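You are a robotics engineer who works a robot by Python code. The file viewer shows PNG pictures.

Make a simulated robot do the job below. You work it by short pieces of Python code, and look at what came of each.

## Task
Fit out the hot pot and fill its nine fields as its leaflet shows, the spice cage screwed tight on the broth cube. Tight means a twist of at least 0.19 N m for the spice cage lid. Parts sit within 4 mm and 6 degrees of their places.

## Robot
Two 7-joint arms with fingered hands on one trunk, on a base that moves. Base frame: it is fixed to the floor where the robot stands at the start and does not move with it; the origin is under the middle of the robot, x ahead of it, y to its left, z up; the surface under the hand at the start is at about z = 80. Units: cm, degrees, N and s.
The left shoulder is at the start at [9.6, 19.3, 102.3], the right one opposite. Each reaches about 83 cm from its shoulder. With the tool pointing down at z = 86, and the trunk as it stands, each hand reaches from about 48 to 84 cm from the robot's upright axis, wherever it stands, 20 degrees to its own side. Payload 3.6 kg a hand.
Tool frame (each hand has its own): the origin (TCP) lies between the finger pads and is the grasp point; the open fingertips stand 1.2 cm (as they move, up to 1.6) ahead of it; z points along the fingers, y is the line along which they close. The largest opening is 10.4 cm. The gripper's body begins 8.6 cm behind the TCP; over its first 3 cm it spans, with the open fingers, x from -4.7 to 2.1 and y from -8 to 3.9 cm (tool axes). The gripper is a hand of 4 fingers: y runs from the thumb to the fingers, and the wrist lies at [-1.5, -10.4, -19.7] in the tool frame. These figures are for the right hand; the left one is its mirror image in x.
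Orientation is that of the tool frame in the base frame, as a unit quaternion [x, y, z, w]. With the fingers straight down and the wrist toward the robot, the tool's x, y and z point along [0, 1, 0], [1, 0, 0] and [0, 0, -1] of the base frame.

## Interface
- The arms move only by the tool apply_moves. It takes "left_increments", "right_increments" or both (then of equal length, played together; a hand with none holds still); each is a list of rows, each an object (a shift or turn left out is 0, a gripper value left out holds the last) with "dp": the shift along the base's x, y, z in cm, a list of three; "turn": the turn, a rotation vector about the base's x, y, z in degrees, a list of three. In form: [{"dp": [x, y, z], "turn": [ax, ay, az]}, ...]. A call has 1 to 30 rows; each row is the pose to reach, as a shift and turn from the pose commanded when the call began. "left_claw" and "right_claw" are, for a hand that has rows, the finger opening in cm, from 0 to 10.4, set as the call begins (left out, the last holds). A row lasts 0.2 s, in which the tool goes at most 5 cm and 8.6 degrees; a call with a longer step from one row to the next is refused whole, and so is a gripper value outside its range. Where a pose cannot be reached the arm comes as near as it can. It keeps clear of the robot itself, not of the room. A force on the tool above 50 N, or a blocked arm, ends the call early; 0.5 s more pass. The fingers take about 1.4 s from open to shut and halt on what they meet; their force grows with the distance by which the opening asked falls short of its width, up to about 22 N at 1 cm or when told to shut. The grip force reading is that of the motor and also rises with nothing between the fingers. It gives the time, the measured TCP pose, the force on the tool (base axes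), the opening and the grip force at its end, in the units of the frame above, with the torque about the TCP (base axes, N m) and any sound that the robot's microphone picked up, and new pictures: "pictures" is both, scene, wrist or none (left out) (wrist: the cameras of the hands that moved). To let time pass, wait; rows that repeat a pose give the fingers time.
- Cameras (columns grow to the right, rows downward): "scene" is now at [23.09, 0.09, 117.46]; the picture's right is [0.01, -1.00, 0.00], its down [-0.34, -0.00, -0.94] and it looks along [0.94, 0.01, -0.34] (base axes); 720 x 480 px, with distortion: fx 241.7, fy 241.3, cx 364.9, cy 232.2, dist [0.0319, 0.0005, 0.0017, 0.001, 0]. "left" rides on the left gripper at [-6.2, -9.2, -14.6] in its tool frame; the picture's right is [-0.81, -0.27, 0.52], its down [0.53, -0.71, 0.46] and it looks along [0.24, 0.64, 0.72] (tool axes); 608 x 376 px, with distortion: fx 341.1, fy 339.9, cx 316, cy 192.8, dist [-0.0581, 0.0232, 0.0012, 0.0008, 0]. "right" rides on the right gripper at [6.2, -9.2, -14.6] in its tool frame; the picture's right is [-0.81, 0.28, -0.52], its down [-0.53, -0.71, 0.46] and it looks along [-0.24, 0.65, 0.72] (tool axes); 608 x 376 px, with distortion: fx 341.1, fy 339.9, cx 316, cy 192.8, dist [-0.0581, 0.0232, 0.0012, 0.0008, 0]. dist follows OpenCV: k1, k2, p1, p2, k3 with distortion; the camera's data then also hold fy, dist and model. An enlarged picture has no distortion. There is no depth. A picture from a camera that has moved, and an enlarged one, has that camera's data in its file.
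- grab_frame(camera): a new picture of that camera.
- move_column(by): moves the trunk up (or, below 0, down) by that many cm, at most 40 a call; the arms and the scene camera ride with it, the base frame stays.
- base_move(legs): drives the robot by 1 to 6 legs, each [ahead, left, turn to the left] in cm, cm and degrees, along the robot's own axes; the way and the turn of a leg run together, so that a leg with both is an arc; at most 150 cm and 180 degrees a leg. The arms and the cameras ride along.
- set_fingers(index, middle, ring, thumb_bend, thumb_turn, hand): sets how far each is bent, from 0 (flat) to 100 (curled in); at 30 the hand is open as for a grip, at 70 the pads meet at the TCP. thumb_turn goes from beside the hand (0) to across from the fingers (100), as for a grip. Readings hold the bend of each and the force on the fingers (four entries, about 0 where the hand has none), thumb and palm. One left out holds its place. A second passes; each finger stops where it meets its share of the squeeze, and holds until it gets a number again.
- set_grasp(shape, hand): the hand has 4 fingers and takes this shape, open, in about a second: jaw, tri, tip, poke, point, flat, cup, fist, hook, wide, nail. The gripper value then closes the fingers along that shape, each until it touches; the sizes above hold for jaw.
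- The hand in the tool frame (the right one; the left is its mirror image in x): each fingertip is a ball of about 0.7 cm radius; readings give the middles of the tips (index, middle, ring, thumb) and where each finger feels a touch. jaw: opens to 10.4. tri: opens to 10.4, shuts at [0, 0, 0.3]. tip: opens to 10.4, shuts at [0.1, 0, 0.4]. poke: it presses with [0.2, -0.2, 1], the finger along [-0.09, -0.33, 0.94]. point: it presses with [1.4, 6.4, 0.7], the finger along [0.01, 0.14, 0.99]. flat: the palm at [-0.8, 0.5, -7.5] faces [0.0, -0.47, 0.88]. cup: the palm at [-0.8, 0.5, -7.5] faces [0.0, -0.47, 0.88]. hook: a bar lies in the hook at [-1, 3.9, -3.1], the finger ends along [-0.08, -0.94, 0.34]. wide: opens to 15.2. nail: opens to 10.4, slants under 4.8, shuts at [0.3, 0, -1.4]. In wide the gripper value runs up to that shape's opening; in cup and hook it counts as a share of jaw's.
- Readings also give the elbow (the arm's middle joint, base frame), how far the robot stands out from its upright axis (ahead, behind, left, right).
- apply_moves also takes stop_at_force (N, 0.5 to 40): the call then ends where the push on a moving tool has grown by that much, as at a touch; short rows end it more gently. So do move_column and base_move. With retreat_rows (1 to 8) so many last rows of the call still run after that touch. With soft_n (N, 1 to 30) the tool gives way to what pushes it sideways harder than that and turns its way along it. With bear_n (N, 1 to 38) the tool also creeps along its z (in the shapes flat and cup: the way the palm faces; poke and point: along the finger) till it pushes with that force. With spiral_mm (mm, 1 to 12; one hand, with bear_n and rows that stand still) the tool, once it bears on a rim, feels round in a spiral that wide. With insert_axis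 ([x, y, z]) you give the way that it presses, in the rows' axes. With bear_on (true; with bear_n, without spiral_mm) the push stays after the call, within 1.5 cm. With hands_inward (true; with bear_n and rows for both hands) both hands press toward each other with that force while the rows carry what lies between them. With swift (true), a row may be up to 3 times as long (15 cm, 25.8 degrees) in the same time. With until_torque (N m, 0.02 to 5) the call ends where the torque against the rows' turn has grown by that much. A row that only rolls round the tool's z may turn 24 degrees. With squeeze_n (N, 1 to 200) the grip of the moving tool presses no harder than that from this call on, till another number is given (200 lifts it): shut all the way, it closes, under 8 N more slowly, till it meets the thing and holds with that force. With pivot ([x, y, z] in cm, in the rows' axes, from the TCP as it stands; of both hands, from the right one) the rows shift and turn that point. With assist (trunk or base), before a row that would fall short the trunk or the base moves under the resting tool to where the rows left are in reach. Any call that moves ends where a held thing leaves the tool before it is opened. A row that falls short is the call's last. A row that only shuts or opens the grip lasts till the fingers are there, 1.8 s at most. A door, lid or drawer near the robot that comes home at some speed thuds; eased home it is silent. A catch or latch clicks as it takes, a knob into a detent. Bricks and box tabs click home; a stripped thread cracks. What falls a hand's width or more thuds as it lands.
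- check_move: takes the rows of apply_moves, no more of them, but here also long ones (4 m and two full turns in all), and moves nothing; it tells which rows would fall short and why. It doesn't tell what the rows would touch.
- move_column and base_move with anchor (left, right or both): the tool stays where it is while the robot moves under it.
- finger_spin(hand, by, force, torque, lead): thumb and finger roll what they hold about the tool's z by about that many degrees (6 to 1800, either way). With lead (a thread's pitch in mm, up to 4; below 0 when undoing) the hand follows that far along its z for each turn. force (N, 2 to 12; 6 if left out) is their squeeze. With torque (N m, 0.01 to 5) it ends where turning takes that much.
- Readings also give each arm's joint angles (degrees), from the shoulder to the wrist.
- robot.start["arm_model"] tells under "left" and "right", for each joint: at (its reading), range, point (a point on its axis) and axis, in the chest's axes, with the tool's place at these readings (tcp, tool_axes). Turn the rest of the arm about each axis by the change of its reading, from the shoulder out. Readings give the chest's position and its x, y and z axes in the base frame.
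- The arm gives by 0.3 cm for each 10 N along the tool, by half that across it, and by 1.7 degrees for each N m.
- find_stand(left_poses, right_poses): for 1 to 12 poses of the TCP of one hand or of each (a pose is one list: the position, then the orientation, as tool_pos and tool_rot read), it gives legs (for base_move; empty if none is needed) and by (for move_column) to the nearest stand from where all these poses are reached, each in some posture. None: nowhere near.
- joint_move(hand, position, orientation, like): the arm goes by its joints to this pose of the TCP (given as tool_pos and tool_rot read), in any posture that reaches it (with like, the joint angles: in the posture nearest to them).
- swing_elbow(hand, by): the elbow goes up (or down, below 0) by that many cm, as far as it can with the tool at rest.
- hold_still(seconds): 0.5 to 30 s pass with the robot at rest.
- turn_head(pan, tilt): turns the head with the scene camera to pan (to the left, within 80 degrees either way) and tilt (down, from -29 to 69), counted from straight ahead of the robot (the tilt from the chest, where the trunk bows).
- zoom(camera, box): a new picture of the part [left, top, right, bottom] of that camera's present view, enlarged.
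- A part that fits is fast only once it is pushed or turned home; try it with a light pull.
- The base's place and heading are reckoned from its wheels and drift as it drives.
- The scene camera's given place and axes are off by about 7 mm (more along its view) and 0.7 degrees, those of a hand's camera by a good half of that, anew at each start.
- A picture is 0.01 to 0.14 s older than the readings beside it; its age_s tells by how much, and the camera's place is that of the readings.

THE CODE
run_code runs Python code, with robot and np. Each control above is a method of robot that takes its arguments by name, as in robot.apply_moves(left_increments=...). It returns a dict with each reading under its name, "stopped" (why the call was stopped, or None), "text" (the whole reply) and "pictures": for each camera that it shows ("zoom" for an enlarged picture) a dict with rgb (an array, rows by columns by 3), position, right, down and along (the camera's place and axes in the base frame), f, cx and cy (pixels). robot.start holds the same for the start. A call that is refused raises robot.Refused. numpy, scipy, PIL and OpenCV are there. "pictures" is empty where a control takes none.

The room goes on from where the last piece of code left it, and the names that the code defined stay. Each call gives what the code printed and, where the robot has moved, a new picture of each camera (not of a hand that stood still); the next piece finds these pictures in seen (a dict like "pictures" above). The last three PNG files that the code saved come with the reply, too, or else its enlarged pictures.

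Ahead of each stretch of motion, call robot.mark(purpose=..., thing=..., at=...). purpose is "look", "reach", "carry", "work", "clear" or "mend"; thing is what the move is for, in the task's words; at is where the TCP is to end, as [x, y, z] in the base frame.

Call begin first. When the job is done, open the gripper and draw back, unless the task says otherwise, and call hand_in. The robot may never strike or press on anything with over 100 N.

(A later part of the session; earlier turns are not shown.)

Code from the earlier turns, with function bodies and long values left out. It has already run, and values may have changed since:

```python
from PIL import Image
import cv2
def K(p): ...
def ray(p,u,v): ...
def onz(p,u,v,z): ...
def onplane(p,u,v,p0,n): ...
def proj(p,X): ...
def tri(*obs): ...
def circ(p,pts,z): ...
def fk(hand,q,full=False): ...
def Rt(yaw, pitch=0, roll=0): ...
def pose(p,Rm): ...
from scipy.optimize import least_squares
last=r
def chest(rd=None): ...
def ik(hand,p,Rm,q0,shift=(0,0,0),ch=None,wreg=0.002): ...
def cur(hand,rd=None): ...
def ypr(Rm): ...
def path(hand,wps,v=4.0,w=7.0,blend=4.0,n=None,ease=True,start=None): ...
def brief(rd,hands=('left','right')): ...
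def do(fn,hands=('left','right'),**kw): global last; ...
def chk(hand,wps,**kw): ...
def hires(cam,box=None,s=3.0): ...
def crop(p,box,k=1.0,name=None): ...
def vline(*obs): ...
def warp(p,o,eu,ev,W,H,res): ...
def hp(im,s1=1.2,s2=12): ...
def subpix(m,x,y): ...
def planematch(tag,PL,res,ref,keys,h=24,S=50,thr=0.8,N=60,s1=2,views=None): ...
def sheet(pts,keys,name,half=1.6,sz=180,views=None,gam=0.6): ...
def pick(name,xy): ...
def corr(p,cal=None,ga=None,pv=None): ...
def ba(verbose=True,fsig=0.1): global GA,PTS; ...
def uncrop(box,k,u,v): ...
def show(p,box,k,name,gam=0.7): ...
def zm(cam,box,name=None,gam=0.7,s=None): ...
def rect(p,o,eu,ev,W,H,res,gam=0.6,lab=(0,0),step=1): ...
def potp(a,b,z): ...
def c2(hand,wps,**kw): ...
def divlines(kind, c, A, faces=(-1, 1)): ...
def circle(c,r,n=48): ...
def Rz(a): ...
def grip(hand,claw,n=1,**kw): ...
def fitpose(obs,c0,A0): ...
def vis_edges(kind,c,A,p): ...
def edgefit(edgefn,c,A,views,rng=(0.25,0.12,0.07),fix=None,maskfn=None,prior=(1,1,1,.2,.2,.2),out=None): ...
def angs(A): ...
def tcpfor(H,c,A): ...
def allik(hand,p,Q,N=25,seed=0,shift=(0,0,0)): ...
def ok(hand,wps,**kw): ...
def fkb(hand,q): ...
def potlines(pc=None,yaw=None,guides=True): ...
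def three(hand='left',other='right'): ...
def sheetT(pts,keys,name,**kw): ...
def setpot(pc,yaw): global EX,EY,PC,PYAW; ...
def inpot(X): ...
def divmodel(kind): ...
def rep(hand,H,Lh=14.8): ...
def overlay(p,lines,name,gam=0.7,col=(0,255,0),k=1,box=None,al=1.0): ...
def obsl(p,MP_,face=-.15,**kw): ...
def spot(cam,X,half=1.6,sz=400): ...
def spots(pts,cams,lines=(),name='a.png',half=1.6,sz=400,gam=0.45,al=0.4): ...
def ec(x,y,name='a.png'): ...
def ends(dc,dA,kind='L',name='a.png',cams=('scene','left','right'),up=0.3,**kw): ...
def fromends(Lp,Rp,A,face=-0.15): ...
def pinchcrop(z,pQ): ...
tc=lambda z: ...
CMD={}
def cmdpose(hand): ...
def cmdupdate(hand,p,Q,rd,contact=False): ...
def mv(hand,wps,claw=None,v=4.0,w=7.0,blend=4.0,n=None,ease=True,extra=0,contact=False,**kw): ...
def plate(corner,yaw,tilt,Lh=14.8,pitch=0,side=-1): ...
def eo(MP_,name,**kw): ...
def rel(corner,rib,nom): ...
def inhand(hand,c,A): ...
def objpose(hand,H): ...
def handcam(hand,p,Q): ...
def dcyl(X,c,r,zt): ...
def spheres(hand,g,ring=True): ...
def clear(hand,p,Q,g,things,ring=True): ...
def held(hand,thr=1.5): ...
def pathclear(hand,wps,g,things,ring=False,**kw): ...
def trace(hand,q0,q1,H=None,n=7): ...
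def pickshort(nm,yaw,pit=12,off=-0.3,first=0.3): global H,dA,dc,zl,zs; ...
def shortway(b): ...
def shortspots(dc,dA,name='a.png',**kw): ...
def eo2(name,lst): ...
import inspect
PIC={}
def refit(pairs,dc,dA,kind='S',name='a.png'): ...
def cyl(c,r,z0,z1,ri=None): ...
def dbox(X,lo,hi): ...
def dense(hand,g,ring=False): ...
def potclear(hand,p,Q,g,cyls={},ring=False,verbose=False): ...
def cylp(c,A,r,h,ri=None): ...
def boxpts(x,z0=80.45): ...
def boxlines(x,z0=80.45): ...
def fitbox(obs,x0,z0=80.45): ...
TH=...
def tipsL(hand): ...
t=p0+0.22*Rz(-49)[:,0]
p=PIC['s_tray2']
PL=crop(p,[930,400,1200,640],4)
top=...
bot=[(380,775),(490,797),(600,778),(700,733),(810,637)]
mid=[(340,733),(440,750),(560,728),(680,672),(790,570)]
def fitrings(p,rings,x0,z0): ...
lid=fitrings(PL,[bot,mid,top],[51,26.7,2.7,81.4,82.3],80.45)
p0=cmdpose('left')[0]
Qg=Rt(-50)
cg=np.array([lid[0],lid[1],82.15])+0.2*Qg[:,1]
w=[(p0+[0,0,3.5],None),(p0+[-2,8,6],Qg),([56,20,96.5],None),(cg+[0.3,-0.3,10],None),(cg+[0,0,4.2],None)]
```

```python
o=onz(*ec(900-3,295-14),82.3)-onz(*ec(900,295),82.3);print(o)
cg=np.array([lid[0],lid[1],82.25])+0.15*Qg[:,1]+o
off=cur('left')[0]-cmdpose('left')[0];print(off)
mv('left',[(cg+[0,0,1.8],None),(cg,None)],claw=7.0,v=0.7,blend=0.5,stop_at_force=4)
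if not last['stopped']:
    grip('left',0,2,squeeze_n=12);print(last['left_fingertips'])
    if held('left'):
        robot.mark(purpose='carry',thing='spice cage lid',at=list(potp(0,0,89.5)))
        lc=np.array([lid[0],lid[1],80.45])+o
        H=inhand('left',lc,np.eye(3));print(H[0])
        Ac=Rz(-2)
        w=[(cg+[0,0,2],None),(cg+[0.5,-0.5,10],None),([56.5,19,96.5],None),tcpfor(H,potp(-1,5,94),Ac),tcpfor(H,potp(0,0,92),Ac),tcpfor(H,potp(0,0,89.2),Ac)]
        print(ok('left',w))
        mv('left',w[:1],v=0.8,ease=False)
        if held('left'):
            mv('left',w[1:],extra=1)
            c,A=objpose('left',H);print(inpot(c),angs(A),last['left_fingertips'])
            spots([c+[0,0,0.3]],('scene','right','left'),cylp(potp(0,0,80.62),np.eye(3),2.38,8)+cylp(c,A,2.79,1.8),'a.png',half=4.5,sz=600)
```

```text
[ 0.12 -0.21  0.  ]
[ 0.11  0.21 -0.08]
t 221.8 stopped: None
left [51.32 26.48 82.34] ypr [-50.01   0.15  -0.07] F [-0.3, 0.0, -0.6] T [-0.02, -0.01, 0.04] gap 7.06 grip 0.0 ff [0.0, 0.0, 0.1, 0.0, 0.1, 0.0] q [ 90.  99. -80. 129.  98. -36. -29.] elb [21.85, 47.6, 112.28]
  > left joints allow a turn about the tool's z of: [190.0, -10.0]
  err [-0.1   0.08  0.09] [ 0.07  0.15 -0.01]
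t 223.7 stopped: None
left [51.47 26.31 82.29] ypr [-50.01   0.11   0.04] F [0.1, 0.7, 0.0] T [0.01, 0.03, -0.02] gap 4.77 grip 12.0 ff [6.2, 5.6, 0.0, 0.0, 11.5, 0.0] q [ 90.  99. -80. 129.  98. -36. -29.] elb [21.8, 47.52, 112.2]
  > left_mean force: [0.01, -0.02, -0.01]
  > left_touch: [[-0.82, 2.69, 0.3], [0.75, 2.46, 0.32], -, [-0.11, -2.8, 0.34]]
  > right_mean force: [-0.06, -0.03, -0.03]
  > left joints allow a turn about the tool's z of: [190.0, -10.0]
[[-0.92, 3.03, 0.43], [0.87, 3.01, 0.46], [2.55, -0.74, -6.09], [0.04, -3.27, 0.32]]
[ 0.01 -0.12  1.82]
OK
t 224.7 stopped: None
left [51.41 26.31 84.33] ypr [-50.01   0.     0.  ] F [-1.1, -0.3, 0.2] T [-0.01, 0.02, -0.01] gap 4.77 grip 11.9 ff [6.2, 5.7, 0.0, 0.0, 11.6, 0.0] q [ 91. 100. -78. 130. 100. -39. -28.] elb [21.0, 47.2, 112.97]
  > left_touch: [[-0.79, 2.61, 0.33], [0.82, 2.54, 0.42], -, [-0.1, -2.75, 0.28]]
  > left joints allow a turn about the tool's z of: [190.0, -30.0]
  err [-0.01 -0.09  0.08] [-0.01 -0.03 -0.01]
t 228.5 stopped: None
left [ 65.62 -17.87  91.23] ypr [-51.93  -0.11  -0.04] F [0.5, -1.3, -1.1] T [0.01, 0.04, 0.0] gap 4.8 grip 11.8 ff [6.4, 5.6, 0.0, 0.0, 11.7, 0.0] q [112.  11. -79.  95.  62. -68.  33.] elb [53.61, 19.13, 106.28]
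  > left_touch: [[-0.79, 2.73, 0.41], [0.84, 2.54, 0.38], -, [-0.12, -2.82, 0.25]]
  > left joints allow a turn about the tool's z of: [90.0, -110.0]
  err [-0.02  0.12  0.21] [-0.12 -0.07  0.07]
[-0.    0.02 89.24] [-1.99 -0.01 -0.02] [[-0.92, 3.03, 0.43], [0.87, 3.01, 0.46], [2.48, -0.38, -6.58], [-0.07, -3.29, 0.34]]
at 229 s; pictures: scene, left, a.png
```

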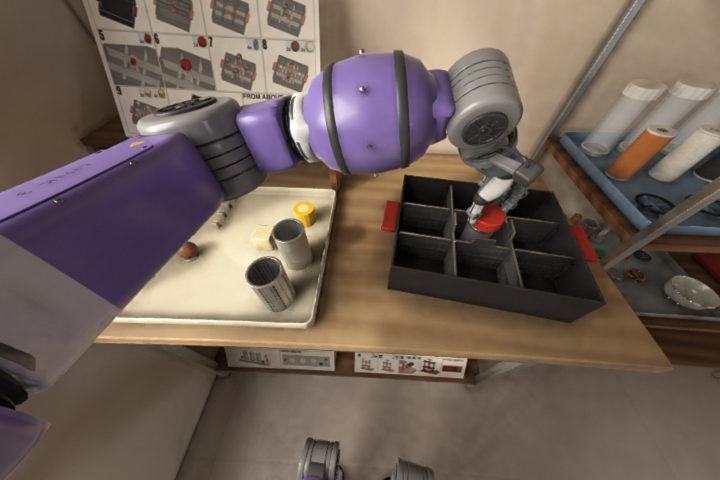

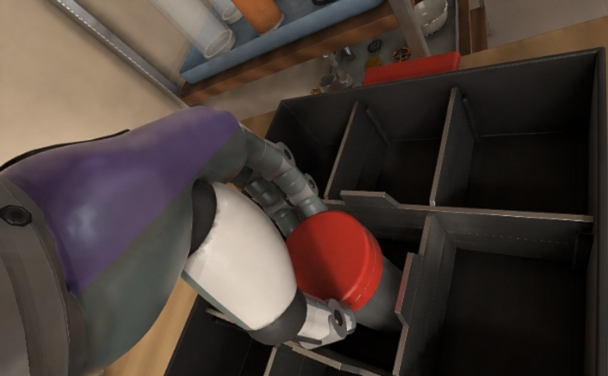

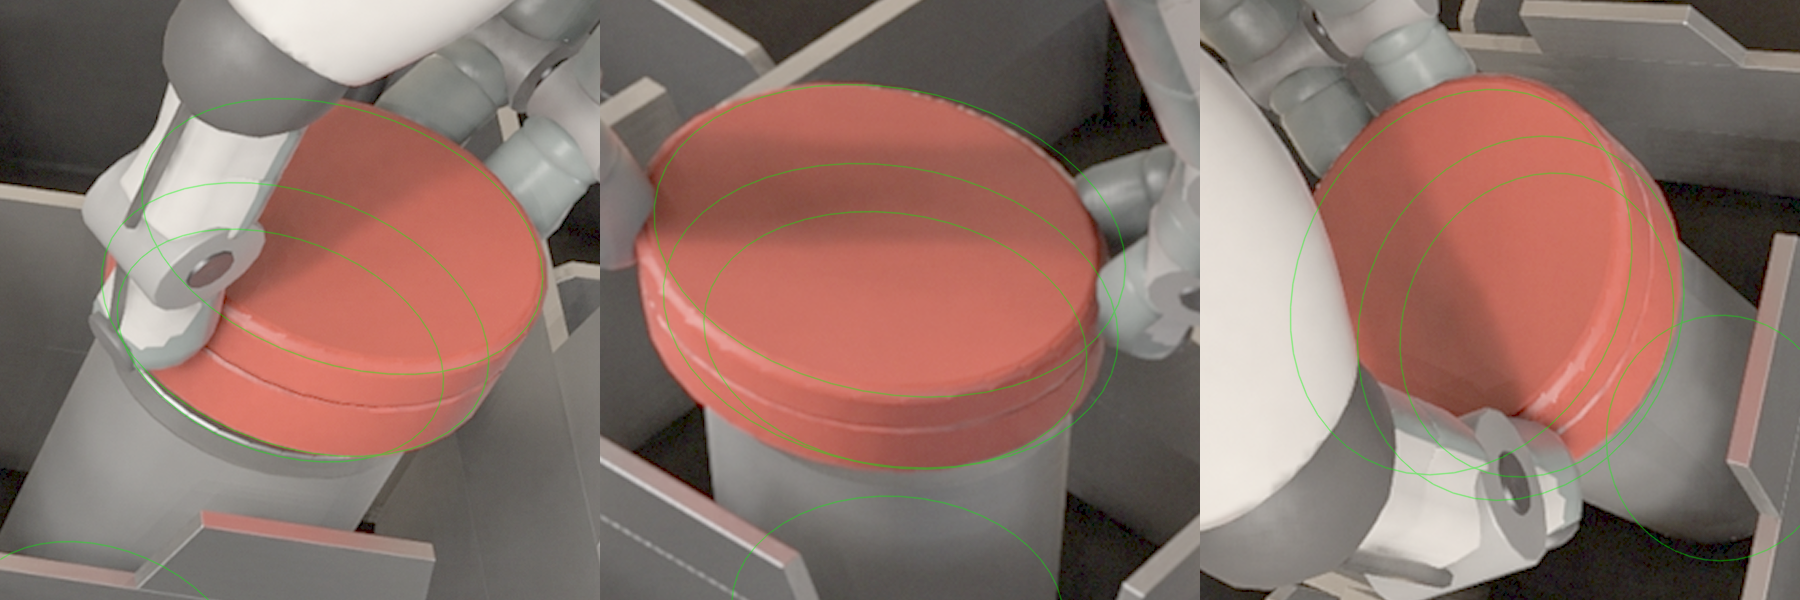

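```python
H=inhand('left',c-0.11*Rz(-45)[:,0],A)
mv('left',[tcpfor(H,potp(0,0,88.95),Ac),tcpfor(H,potp(0,0,87.0),Ac)],v=0.2,blend=0.05,stop_at_force=3,contact=True)
c,A=objpose('left',H);print(inpot(c),angs(A),last['left_fingertips'])
spots([c+[0,0,0.3]],('scene','right','left'),cylp(potp(0,0,80.62),np.eye(3),2.38,8)+cylp(c,A,2.79,1.8),'a.png',half=4.5,sz=600)
```

```text
t 230.7 stopped: stopped in row 9 (left hand): the force on the tool changed by as much as was asked; the commanded pose now lies on the row's line, as far along as the tool got
left [ 65.73 -18.07  89.96] ypr [-51.93  -0.11  -0.04] F [0.4, -0.4, 0.5] T [0.01, -0.04, -0.05] gap 4.73 grip 12.1 ff [6.4, 5.7, 0.1, 0.0, 11.5, 0.0] q [111.  10. -80.  94.  61. -67.  32.] elb [53.64, 18.63, 105.37]
  > left_touch: [[-0.8, 2.73, 0.4], [0.8, 2.54, 0.35], -, [-0.08, -2.82, 0.25]]
  > left joints allow a turn about the tool's z of: [90.0, -110.0]
  > stopped in row 9 (left hand): the force on the tool changed by as much as was asked; the commanded pose now lies on the row's line, as far along as the tool got
  err [ 0.01 -0.01  1.14] [-0.12 -0.07  0.07]
[ 0.01 -0.01 88.14] [-1.93 -0.07 -0.12] [[-0.92, 3.03, 0.43], [0.87, 3.01, 0.46], [2.48, -0.38, -6.58], [-0.06, -3.21, 0.28]]
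at 231 s; pictures: scene, left, a.png
```

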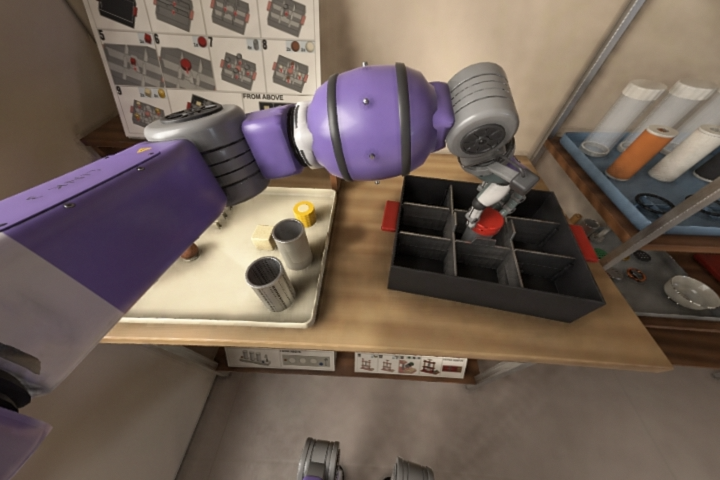

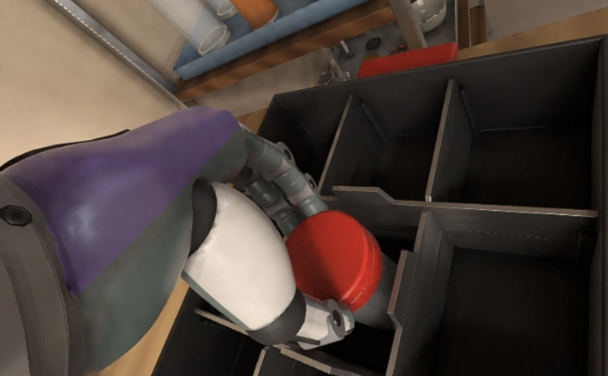

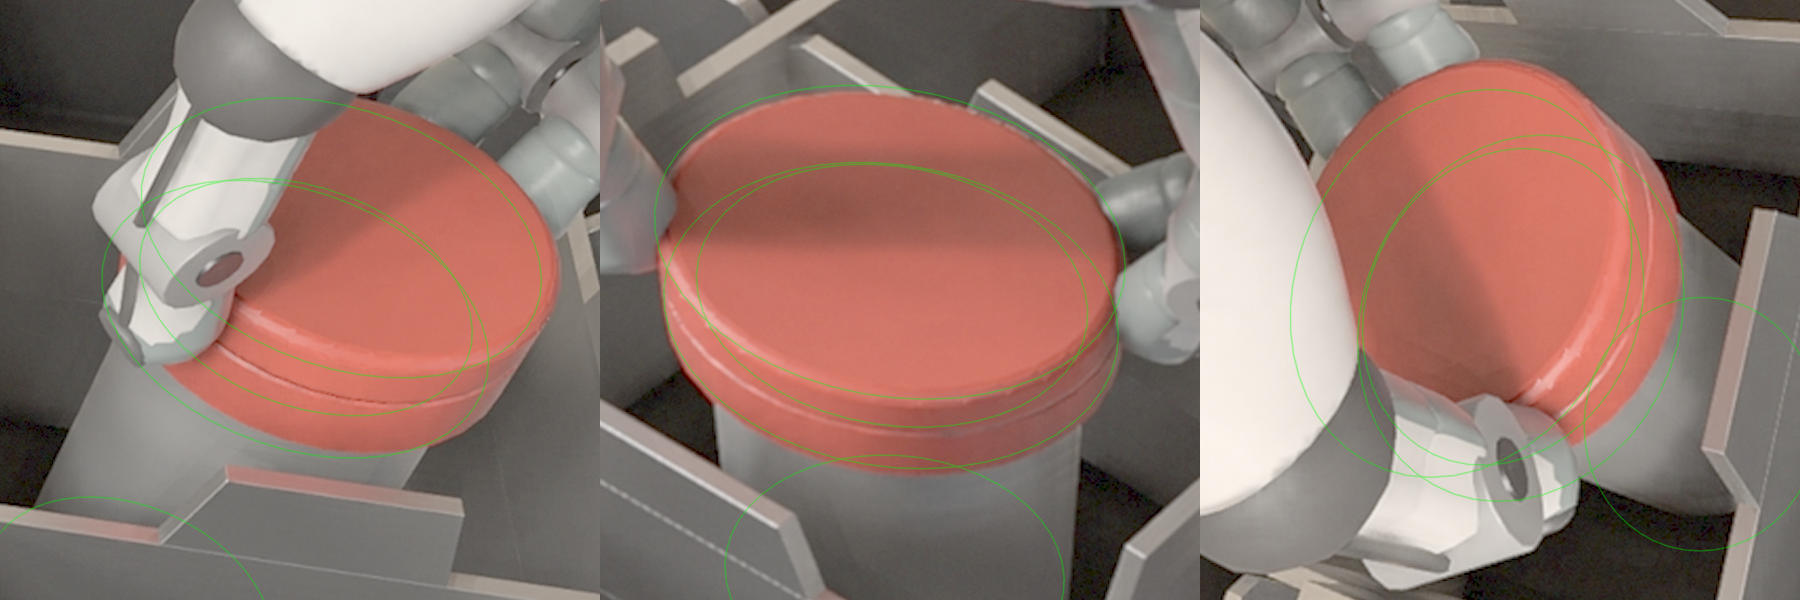

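```python
p0,Q0=cur('left')
print([(y,potclear('left',p0-[0,0,0.15],Rt(y),5.2)) for y in range(0,-190,-15)])
print([(y,potclear('left',p0-[0,0,0.5],Rt(y),5.2)) for y in range(0,-190,-15)])
for d in(-80,-90,-100,-120):
    print(d,robot.check_move(left_increments=[{'turn':[0,0,float(a)]} for a in np.linspace(0,d,14)[1:]])['text'][:200])
```

```text
[(0, (-0.07, 'Lt1', 13)), (-15, (-0.11, 'Lt1', 17)), (-30, (-0.06, 'Lt1', 17)), (-45, (0.16, 'Lt1', 17)), (-60, (0.75, 'St-1', 13)), (-75, (0.62, 'St-1', 13)), (-90, (0.7, 'St-1', 13)), (-105, (0.62, 'St-1', 17)), (-120, (0.72, 'St-1', 17)), (-135, (0.51, 'Lt-1', 13)), (-150, (0.19, 'Lt-1', 13)), (-165, (0.04, 'Lt1', 0)), (-180, (-0.04, 'Lt1', 0))]
[(0, (-0.33, 'Lt1', 13)), (-15, (-0.4, 'Lt1', 17)), (-30, (-0.32, 'Lt1', 17)), (-45, (-0.02, 'Lt1', 17)), (-60, (0.65, 'St-1', 13)), (-75, (0.51, 'St-1', 13)), (-90, (0.6, 'St-1', 13)), (-105, (0.51, 'St-1', 17)), (-120, (0.61, 'St-1', 17)), (-135, (0.38, 'Lt-1', 13)), (-150, (0.02, 'Lt-1', 13)), (-165, (-0.2, 'Lt1', 0)), (-180, (-0.31, 'Lt1', 0))]
-80 every row is in reach
left fingertips at the last pose, as now bent (base frame): [[63.0, -19.8, 89.5], [64.4, -21.0, 89.5], [67.9, -19.5, 96.4], [68.0, -15.7, 89.6]]
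-90 every row is in reach
left fingertips at the last pose, as now bent (base frame): [[62.8, -19.3, 89.5], [64.0, -20.7, 89.5], [67.6, -19.8, 96.4], [68.4, -16.1, 89.6]]
-100 left hand would fall short: row 13 (row 13: joint 2 at its end (1 is at the shoulder); short by 0.0 cm and 5.0 degrees; the last pose is in reach with the trunk moved by -15.0 cm; with assist the robo
-120 left hand would fall short: row 11, 12, 13 (row 11: joint 2 at its end (1 is at the shoulder); short by 0.0 cm and 7.0 degrees; no clear posture reaches the last pose from here; it does with the base
at 231 s; pictures: scene
```

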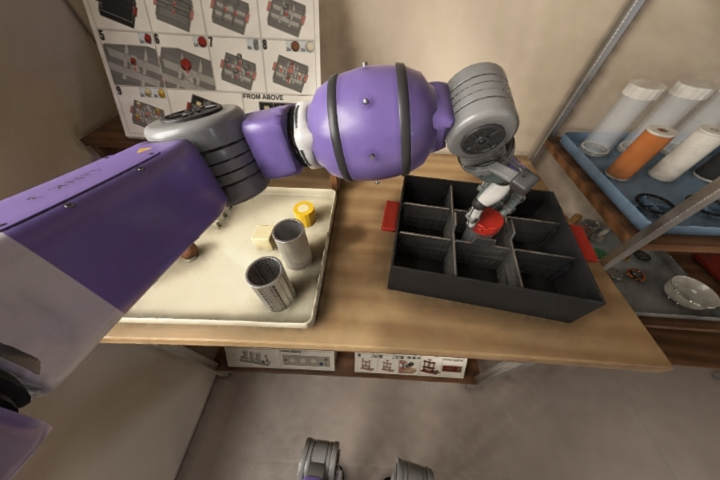

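```python
robot.mark(purpose='work',thing='spice cage lid',at=list(p0))
def twist(deg,step=8,bear=8,tq=0.25,still=1,piv=None,hand='left',**kw):
    n=int(np.ceil(abs(deg)/step))+1
    wt=np.ones(n);wt[0]=0.5;wt[-1]=0.5
    a=np.cumsum(wt)/wt.sum()*deg
    rows=[{'dp':[0,0,0]}]*still+[{'turn':[0,0,float(x)]} for x in a]
    if piv is not None: kw['pivot']=[float(x) for x in piv]
    if bear: kw['bear_n']=bear
    if tq: kw['until_torque']=tq
    rd=do(robot.apply_moves,(hand,),**{hand+'_increments':rows},**kw);CMD.pop(hand,None);print(last[hand+'_fingertips']);return rd
twist(-80,8,8,0.25,2,piv=Q0@np.array([0,-0.08,0]))
def lidspots(z0=88.1,name='a.png',cams=('scene','right','left')):
    spots([potp(0,0,88.4)],cams,cylp(potp(0,0,80.62),np.eye(3),2.3,7)[:1]+cylp(potp(0,0,z0),np.eye(3),2.79,1.8),name,half=4.5,sz=600)
lidspots()
```

```text
t 233.8 stopped: None
left [ 65.55 -18.18  89.71] ypr [-131.94   -0.07    0.15] F [-0.4, -0.2, 7.5] T [0.02, -0.01, 0.03] gap 4.78 grip 11.9 ff [6.6, 6.7, 0.1, 0.0, 12.3, 0.0] q [112.  -9. -69.  44. 103. -92. -80.] elb [53.03, 8.59, 106.74]
  > left_touch: [[-0.82, 2.73, 0.39], [0.86, 2.51, 0.38], -, [-0.18, -2.77, 0.35]]
  > left joints allow a turn about the tool's z of: [10.0, -190.0]
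[[-0.92, 3.03, 0.43], [0.87, 3.01, 0.46], [2.48, -0.38, -6.58], [-0.12, -3.35, 0.31]]
at 234 s; pictures: scene, left, a.png
```

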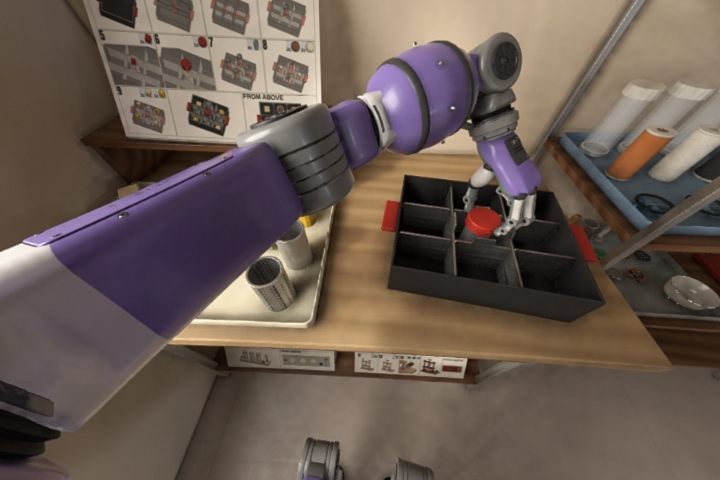

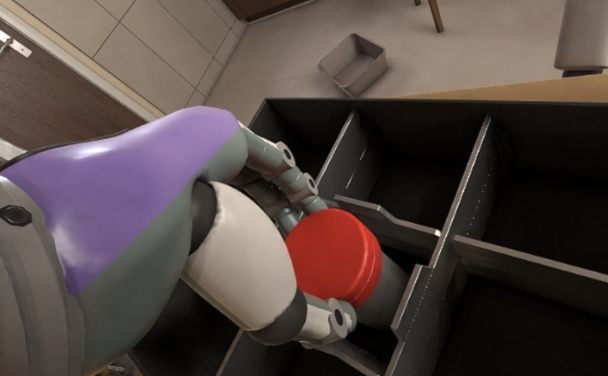

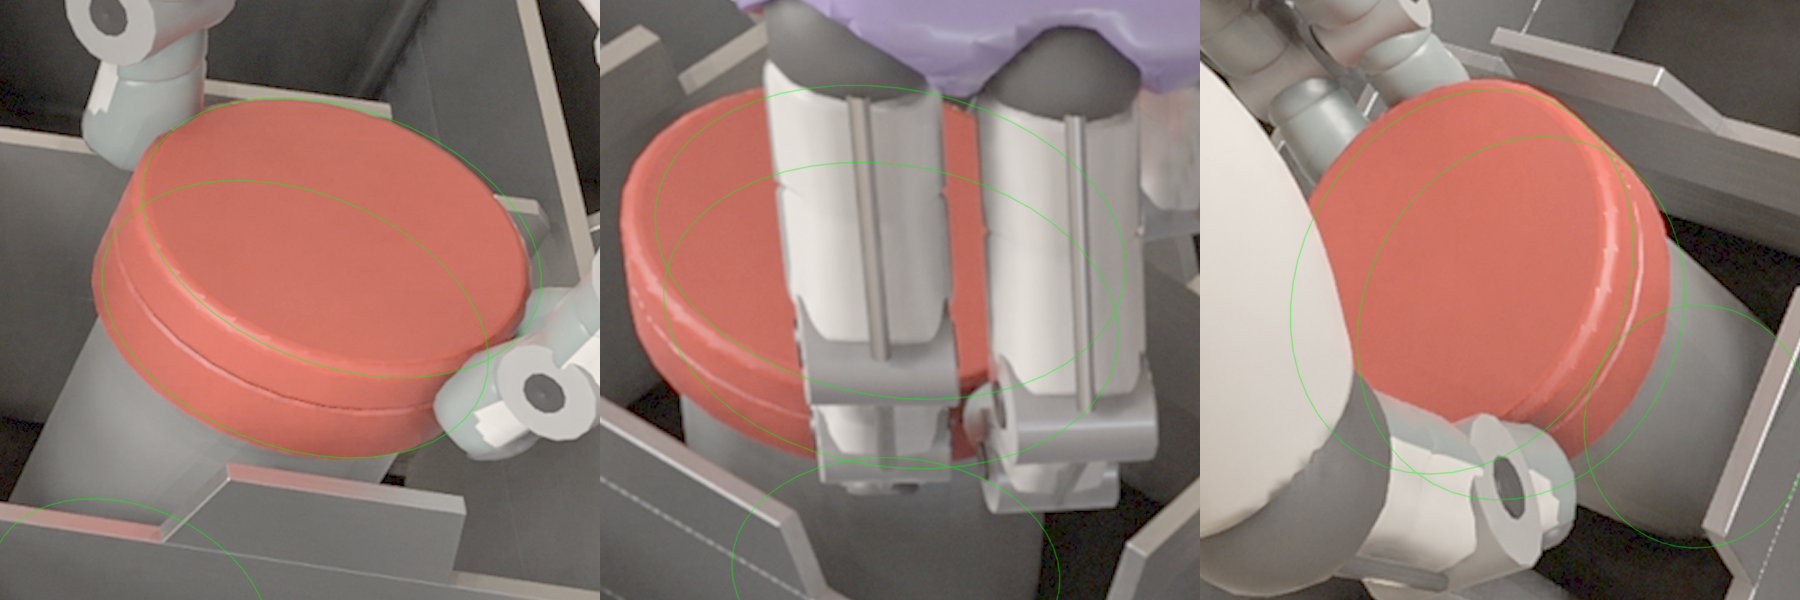

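```python
def redmask(im):
    f=im.astype(float);return (f[...,0]>1.9*f[...,1])&(f[...,0]>45)
def sil(p,c,r,h,A=np.eye(3)):
    t=np.linspace(0,2*np.pi,90);ring=np.c_[np.cos(t),np.sin(t),0*t]
    X=c+np.vstack([ring*r,ring*r+[0,0,h-0.1],ring*(r-0.1)+[0,0,h]])@A.T
    return cv2.convexHull(proj(p,X).astype(np.float32))
def fitsil(pics,maskf,c0,r,h,fixz=False,name=None):
    B=[]
    for p in pics:
        m=cv2.morphologyEx(maskf(p['rgb']).astype(np.uint8),cv2.MORPH_CLOSE,np.ones((7,7),np.uint8));m=cv2.morphologyEx(m,cv2.MORPH_OPEN,np.ones((7,7),np.uint8))
        cs=[c for c in cv2.findContours(m,cv2.RETR_EXTERNAL,cv2.CHAIN_APPROX_NONE)[0] if len(c)>150]
        P=np.vstack(cs)[::6,0].astype(float);hl=sil(p,c0,r,h);k=p['f']/np.linalg.norm(c0-p['position'])
        d=np.array([cv2.pointPolygonTest(hl,tuple(q),True) for q in P])/k
        B.append((P[np.abs(d)<0.6],k))
    def f(x):
        out=[]
        for p,(P,k) in zip(pics,B):
            hl=sil(p,c0+np.r_[x[:2],0 if fixz else x[2]],r,h);out+=[cv2.pointPolygonTest(hl,tuple(q),True)/k for q in P]
        return np.array(out)
    from scipy.optimize import minimize
    x=np.zeros(3)
    for sc in(0.15,0.04):
        x=minimize(lambda x:np.sum(np.log1p((f(x)/sc)**2)),x,method='Nelder-Mead',options={'initial_simplex':x+np.vstack([np.zeros(3),np.eye(3)*sc]),'xatol':0.003,'fatol':0.01}).x
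    c=c0+np.r_[x[:2],0 if fixz else x[2]]
    if name: Image.fromarray(np.hstack([overlay(p,cylp(c,np.eye(3),r,h),None,gam=0.45,al=0.4) for p in pics])).save(name)
    return c
def lidfit(z0=88.0,name='a.png'):
    ps=[spot(cam,potp(0,0,88.6),4.5,600) for cam in('scene','right')]
    c=fitsil(ps,redmask,potp(0,0,z0),2.78,1.82,name=name);print('lid bottom centre',inpot(c));return c
lc=lidfit()
spots([potp(0,0,82)],('right','left'),cylp(np.r_[lc[:2],80.62],np.eye(3),2.3,7),'b.png',half=4.5,sz=600)
print([(y,potclear('left',potp(0,0,89.8),Rt(y),6.0)) for y in range(-40,-150,-10)])
```

```text
lid bottom centre [-0.37  0.28 88.43]
[(-40, (-0.04, 'Lt1', 17)), (-50, (0.29, 'Lt1', 17)), (-60, (0.6, 'St-1', 13)), (-70, (0.47, 'St-1', 13)), (-80, (0.43, 'St-1', 13)), (-90, (0.5, 'St-1', 13)), (-100, (0.44, 'St-1', 17)), (-110, (0.45, 'St-1', 17)), (-120, (0.56, 'St-1', 17)), (-130, (0.41, 'Lt-1', 13)), (-140, (0.01, 'Lt-1', 13))]
at 234 s; pictures: a.png, b.png
```

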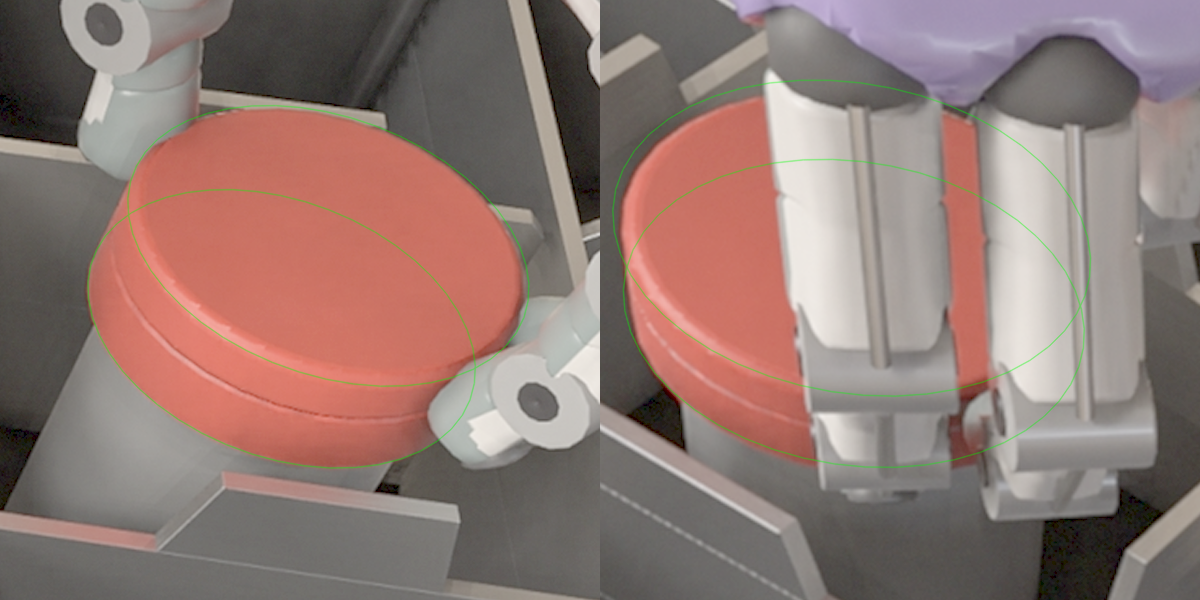

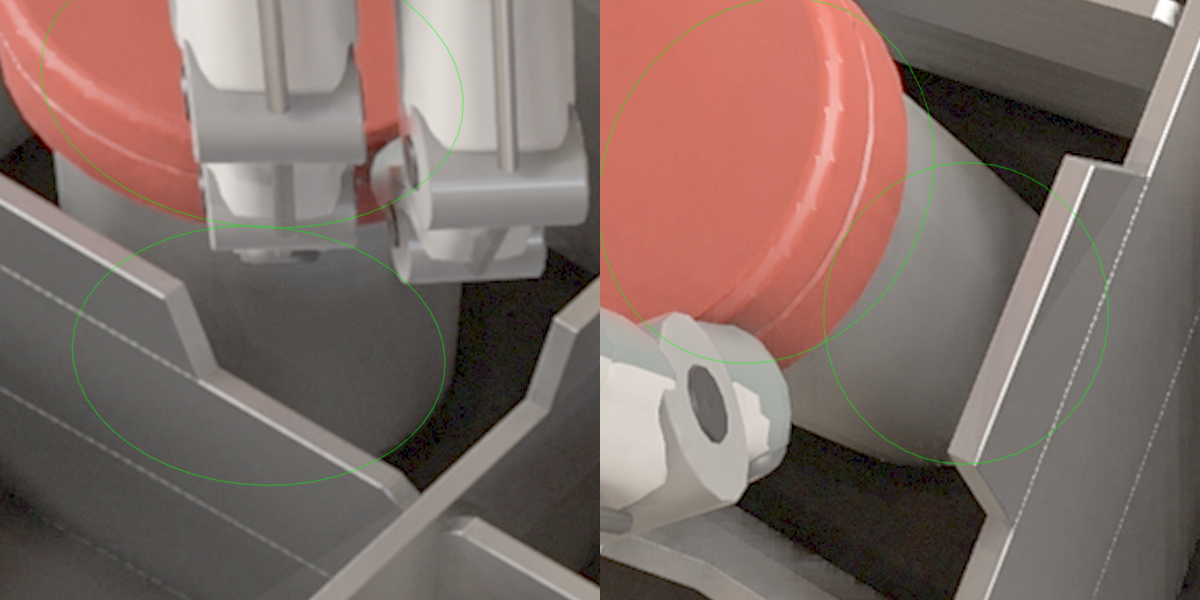

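```python
PA=np.array([65.64,-17.95]);PE=np.array([65.85,-18.35]);YA,YE=-48,-134
Mrot=Rz(YE-YA)[:2,:2];PIV=PA+np.linalg.solve(np.eye(2)-Mrot,PE-PA);print(PIV)
def back(z,claw=5.9):
    p,Q=cur('left');deg=YA-ypr(Q)[0]
    # where the TCP must stand now so that the roll about PIV ends at PA
    s=PIV+Rz(-deg)[:2,:2]@(PA-PIV)
    piv=np.r_[PIV-s,0];dp=np.r_[s-p[:2],z-p[2]]
    n=max(2,int(np.ceil(abs(deg)/18))+1);wt=np.ones(n);wt[0]=wt[-1]=0.5;a=np.cumsum(wt)/wt.sum()*deg
    grip('left',claw,1)
    p2=cur('left')[0];dp=np.r_[s-p2[:2],z-p2[2]]
    rows=[{'dp':[float(v) for v in dp]}]+[{'dp':[float(v) for v in dp],'turn':[0,0,float(x)]} for x in a]
    do(robot.apply_moves,('left',),left_increments=rows,pivot=[float(v) for v in piv]);CMD.pop('left',None)
back(89.85)
lc=lidfit(name='b.png')
```

```text
[ 65.53 -18.26]
t 235.7 stopped: None
left [ 65.55 -18.18  89.71] ypr [-131.94   -0.07    0.15] F [0.1, -0.1, 0.1] T [0.03, 0.02, 0.03] gap 5.89 grip 0.0 ff [0.1, 0.0, 0.0, 0.0, 0.0, 0.1] q [112.  -9. -69.  44. 103. -92. -79.] elb [53.04, 8.9, 106.55]
  > left_mean force: [0.07, 0.03, 0.77]
  > right_mean force: [0.12, 0.06, 0.02]
  > left joints allow a turn about the tool's z of: [10.0, -190.0]
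t 237.5 stopped: None
left [ 65.88 -17.85  89.45] ypr [-47.8   -0.04   0.11] F [0.7, 0.4, -0.8] T [-0.04, 0.01, 0.0] gap 5.9 grip 0.2 ff [0.0, 0.3, 0.0, 0.0, 0.0, 0.1] q [117.  11. -87.  95.  61. -63.  41.] elb [53.86, 18.94, 108.54]
  > left joints allow a turn about the tool's z of: [90.0, -100.0]
lid bottom centre [-0.39  0.2  88.41]
at 238 s; pictures: scene, left, b.png
```

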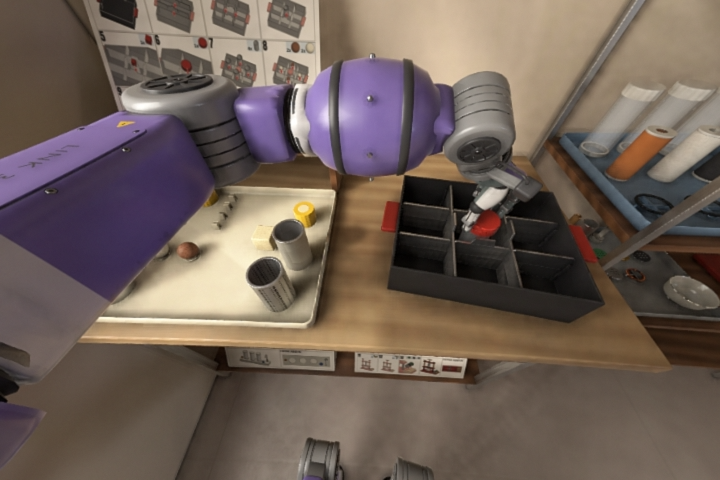

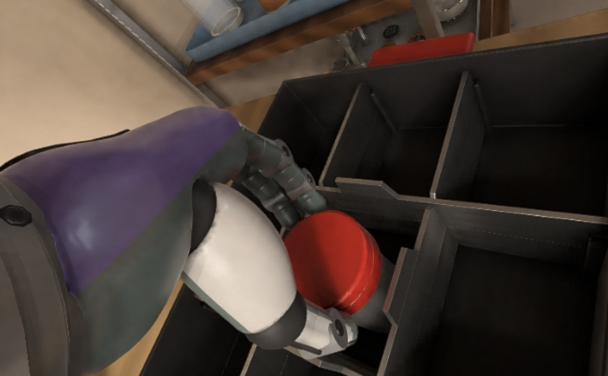

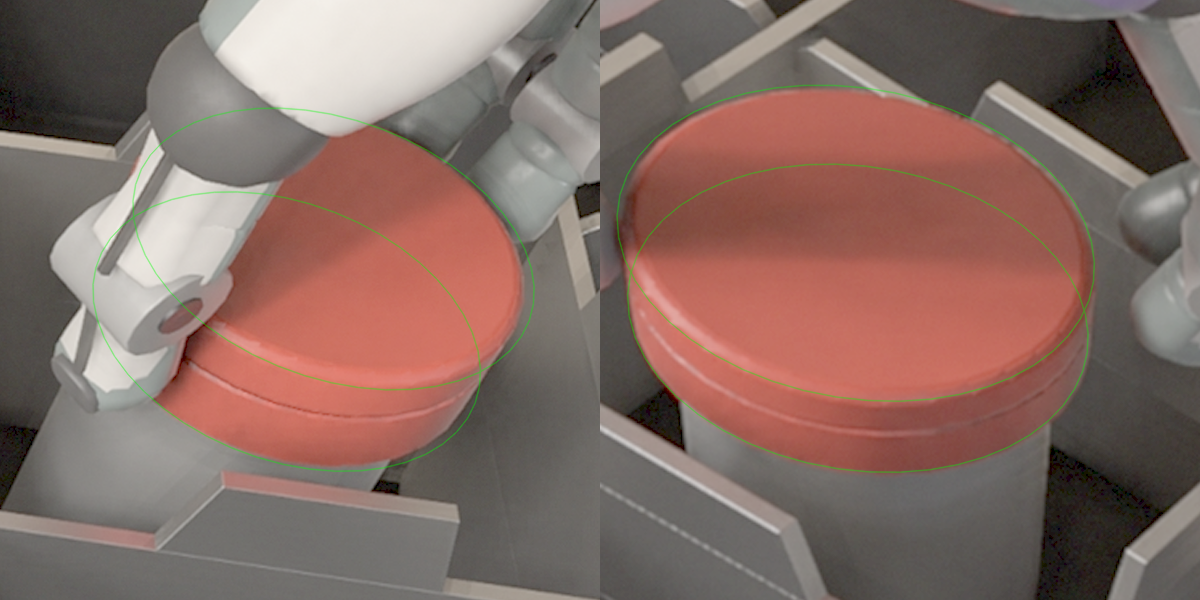

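```python
def stroke(z,sq=18,bear=15,tq=0.2,step=10,deg=None):
    p=cur('left')[0];dp=np.r_[PA-p[:2],z-p[2]]
    do(robot.apply_moves,('left',),left_increments=[{'dp':[float(v) for v in dp]}]*2,left_claw=0,squeeze_n=sq)
    if not held('left'): grip('left',0,1)
    print(last['left_fingertips'])
    p,Q=cur('left')
    twist(deg or YE-ypr(Q)[0],step,bear,tq,3,piv=np.r_[PIV-PA,0])
stroke(89.9)
lc=lidfit()
```

```text
t 238.4 stopped: None
left [ 65.57 -17.94  89.97] ypr [-48.06  -0.15   0.07] F [0.6, 0.2, -0.5] T [-0.04, 0.0, 0.05] gap 5.1 grip 15.4 ff [0.0, 1.3, 0.0, 0.0, 1.3, 0.0] q [117.  11. -87.  96.  62. -63.  42.] elb [54.07, 19.42, 108.47]
  > left_touch: [-, [0.66, 2.43, 0.4], -, [0.04, -2.97, 0.26]]
  > left joints allow a turn about the tool's z of: [100.0, -100.0]
t 239.1 stopped: None
left [ 65.56 -17.95  89.95] ypr [-48.06  -0.15   0.07] F [0.7, 0.2, -0.6] T [0.03, -0.01, 0.02] gap 4.57 grip 18.0 ff [9.7, 8.2, 0.0, 0.0, 18.3, 0.0] q [117.  11. -87.  96.  62. -63.  42.] elb [54.07, 19.42, 108.47]
  > left_mean force: [0.28, -0.07, -0.32]
  > left_touch: [[-0.97, 2.68, 0.39], [0.73, 2.51, 0.39], -, [-0.04, -2.77, 0.34]]
  > right_mean force: [-0.04, 0.1, -0.19]
  > left joints allow a turn about the tool's z of: [100.0, -100.0]
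[[-0.89, 3.08, 0.43], [0.8, 2.85, 0.4], [2.53, -0.79, -6.22], [0.05, -3.34, 0.35]]
t 242.2 stopped: None
left [ 65.72 -18.33  89.69] ypr [-133.94   -0.38    0.28] F [-0.2, 3.3, 16.7] T [0.05, 0.06, 0.04] gap 4.57 grip 18.2 ff [9.3, 7.9, 0.0, 0.1, 19.7, 0.0] q [114. -10. -73.  40. 108. -91. -84.] elb [52.91, 7.76, 107.52]
  > left_touch: [[-0.7, 2.58, 0.32], [0.66, 2.39, 0.29], -, [-0.18, -2.95, 0.33]]
  > left joints allow a turn about the tool's z of: [10.0, -190.0]
[[-0.79, 2.95, 0.27], [0.9, 2.84, 0.32], [2.5, -0.35, -6.62], [-0.09, -3.49, 0.3]]
lid bottom centre [ 0.12  0.12 88.1 ]
at 242 s; pictures: scene, left, a.png
```

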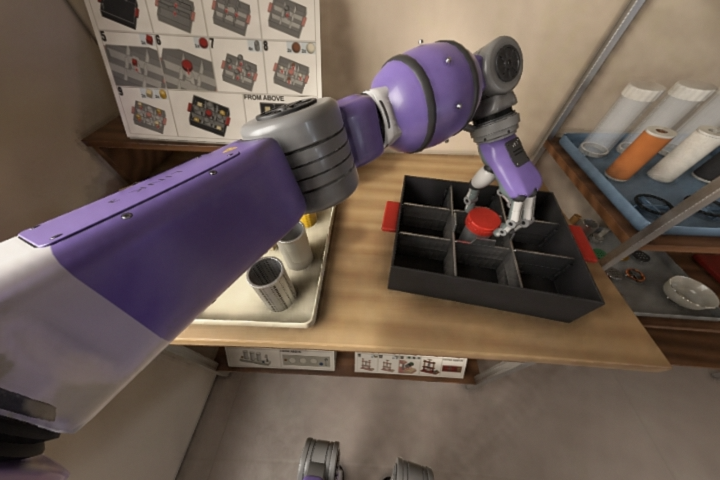

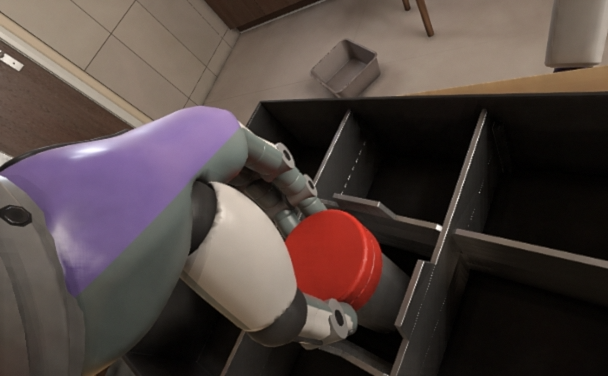

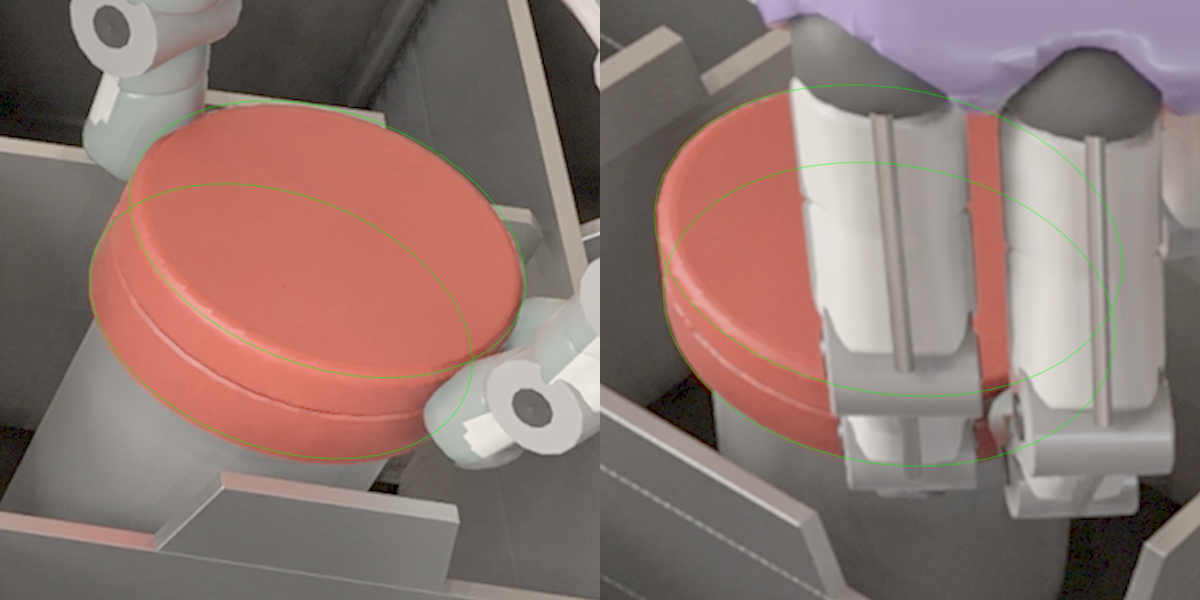

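```python
def back(z,claw=5.8,corr_=(-0.2,-0.05,0.35)):
    grip('left',claw,1)
    p,Q=cur('left');deg=YA-ypr(Q)[0]
    s=PIV+Rz(-deg)[:2,:2]@(PA-PIV)
    piv=np.r_[PIV-s,0];dp=np.r_[s-p[:2],z-p[2]]+np.array(corr_)*min(1,abs(deg)/80)
    n=max(2,int(np.ceil(abs(deg)/18))+1);wt=np.ones(n);wt[0]=wt[-1]=0.5;a=np.cumsum(wt)/wt.sum()*deg
    rows=[{'dp':[float(v) for v in dp],'turn':[0,0,float(x)]} for x in a]
    if abs(a[0])>8: rows=[{'dp':rows[0]['dp'],'turn':[0,0,4.]}]+rows
    do(robot.apply_moves,('left',),left_increments=rows,pivot=[float(v) for v in piv]);CMD.pop('left',None)
def stroke(z,sq=18,bear=15,tq=0.2,step=10,deg=None):
    p=cur('left')[0];dp=np.r_[PA-p[:2],z-p[2]]
    if np.linalg.norm(dp)<0.2: dp*=0
    do(robot.apply_moves,('left',),left_increments=[{'dp':[float(v) for v in dp]}]*(5 if dp.any() else 1),left_claw=0,squeeze_n=sq)
    if not held('left',4): grip('left',0,1)
    print(last['left_fingertips'])
    p,Q=cur('left')
    twist(deg or YE-ypr(Q)[0],step,bear,tq,3,piv=np.r_[PIV-PA,0])
back(89.85)
stroke(89.85,sq=20,bear=18)
lc=lidfit()
```

```text
t 244.4 stopped: None
left [ 65.66 -18.36  89.8 ] ypr [-133.94   -0.38    0.28] F [1.3, -0.2, -0.8] T [-0.01, -0.01, 0.01] gap 5.88 grip 0.2 ff [0.1, 0.0, 0.0, 0.0, 0.0, 0.0] q [114. -10. -73.  40. 108. -92. -84.] elb [52.87, 7.64, 107.8]
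  > left_mean force: [0.07, 0.21, 0.48]
  > right_mean force: [0.01, 0.03, -0.03]
  > left joints allow a turn about the tool's z of: [10.0, -190.0]
t 246.2 stopped: None
left [ 65.59 -18.02  89.26] ypr [-47.8   -0.04   0.11] F [-0.8, -0.7, 0.0] T [-0.04, -0.01, 0.0] gap 5.89 grip 0.2 ff [0.0, 0.0, 0.0, 0.0, 0.0, 0.0] q [116.  11. -88.  95.  61. -62.  42.] elb [53.92, 19.35, 108.48]
  > left joints allow a turn about the tool's z of: [90.0, -100.0]
t 247.6 stopped: None
left [ 65.42 -17.79  89.79] ypr [-48.06   0.07   0.15] F [0.2, 0.7, -0.4] T [-0.03, -0.02, 0.03] gap 4.54 grip 20.1 ff [9.8, 9.8, 0.0, 0.0, 19.5, 0.0] q [117.  11. -88.  96.  62. -63.  42.] elb [54.05, 19.39, 108.86]
  > left_mean force: [-0.15, -0.32, -0.46]
  > left_touch: [[-0.6, 2.79, 0.44], [0.65, 2.72, 0.37], -, [0.04, -2.7, 0.25]]
  > right_mean force: [0.03, -0.1, -0.04]
  > left joints allow a turn about the tool's z of: [100.0, -100.0]
[[-0.89, 3.07, 0.41], [0.84, 3.07, 0.43], [2.45, -0.72, -6.16], [-0.01, -3.16, 0.27]]
t 250.6 stopped: None
left [ 65.63 -18.24  89.37] ypr [-133.9     0.17    0.42] F [-0.8, 4.1, 18.4] T [0.17, -0.1, 0.06] gap 4.54 grip 20.6 ff [9.1, 9.8, 0.0, 0.0, 23.1, 0.0] q [113. -10. -74.  41. 108. -90. -84.] elb [53.01, 8.23, 107.53]
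  > left_touch: [[-0.67, 2.54, 0.35], [0.84, 2.44, 0.34], -, [-0.26, -2.89, 0.29]]
  > left joints allow a turn about the tool's z of: [10.0, -190.0]
[[-0.73, 3.01, 0.35], [0.94, 2.99, 0.25], [2.62, -0.4, -6.62], [-0.34, -3.34, 0.28]]
lid bottom centre [ 0.22 -0.05 88.  ]
at 251 s; pictures: scene, left, a.png
```

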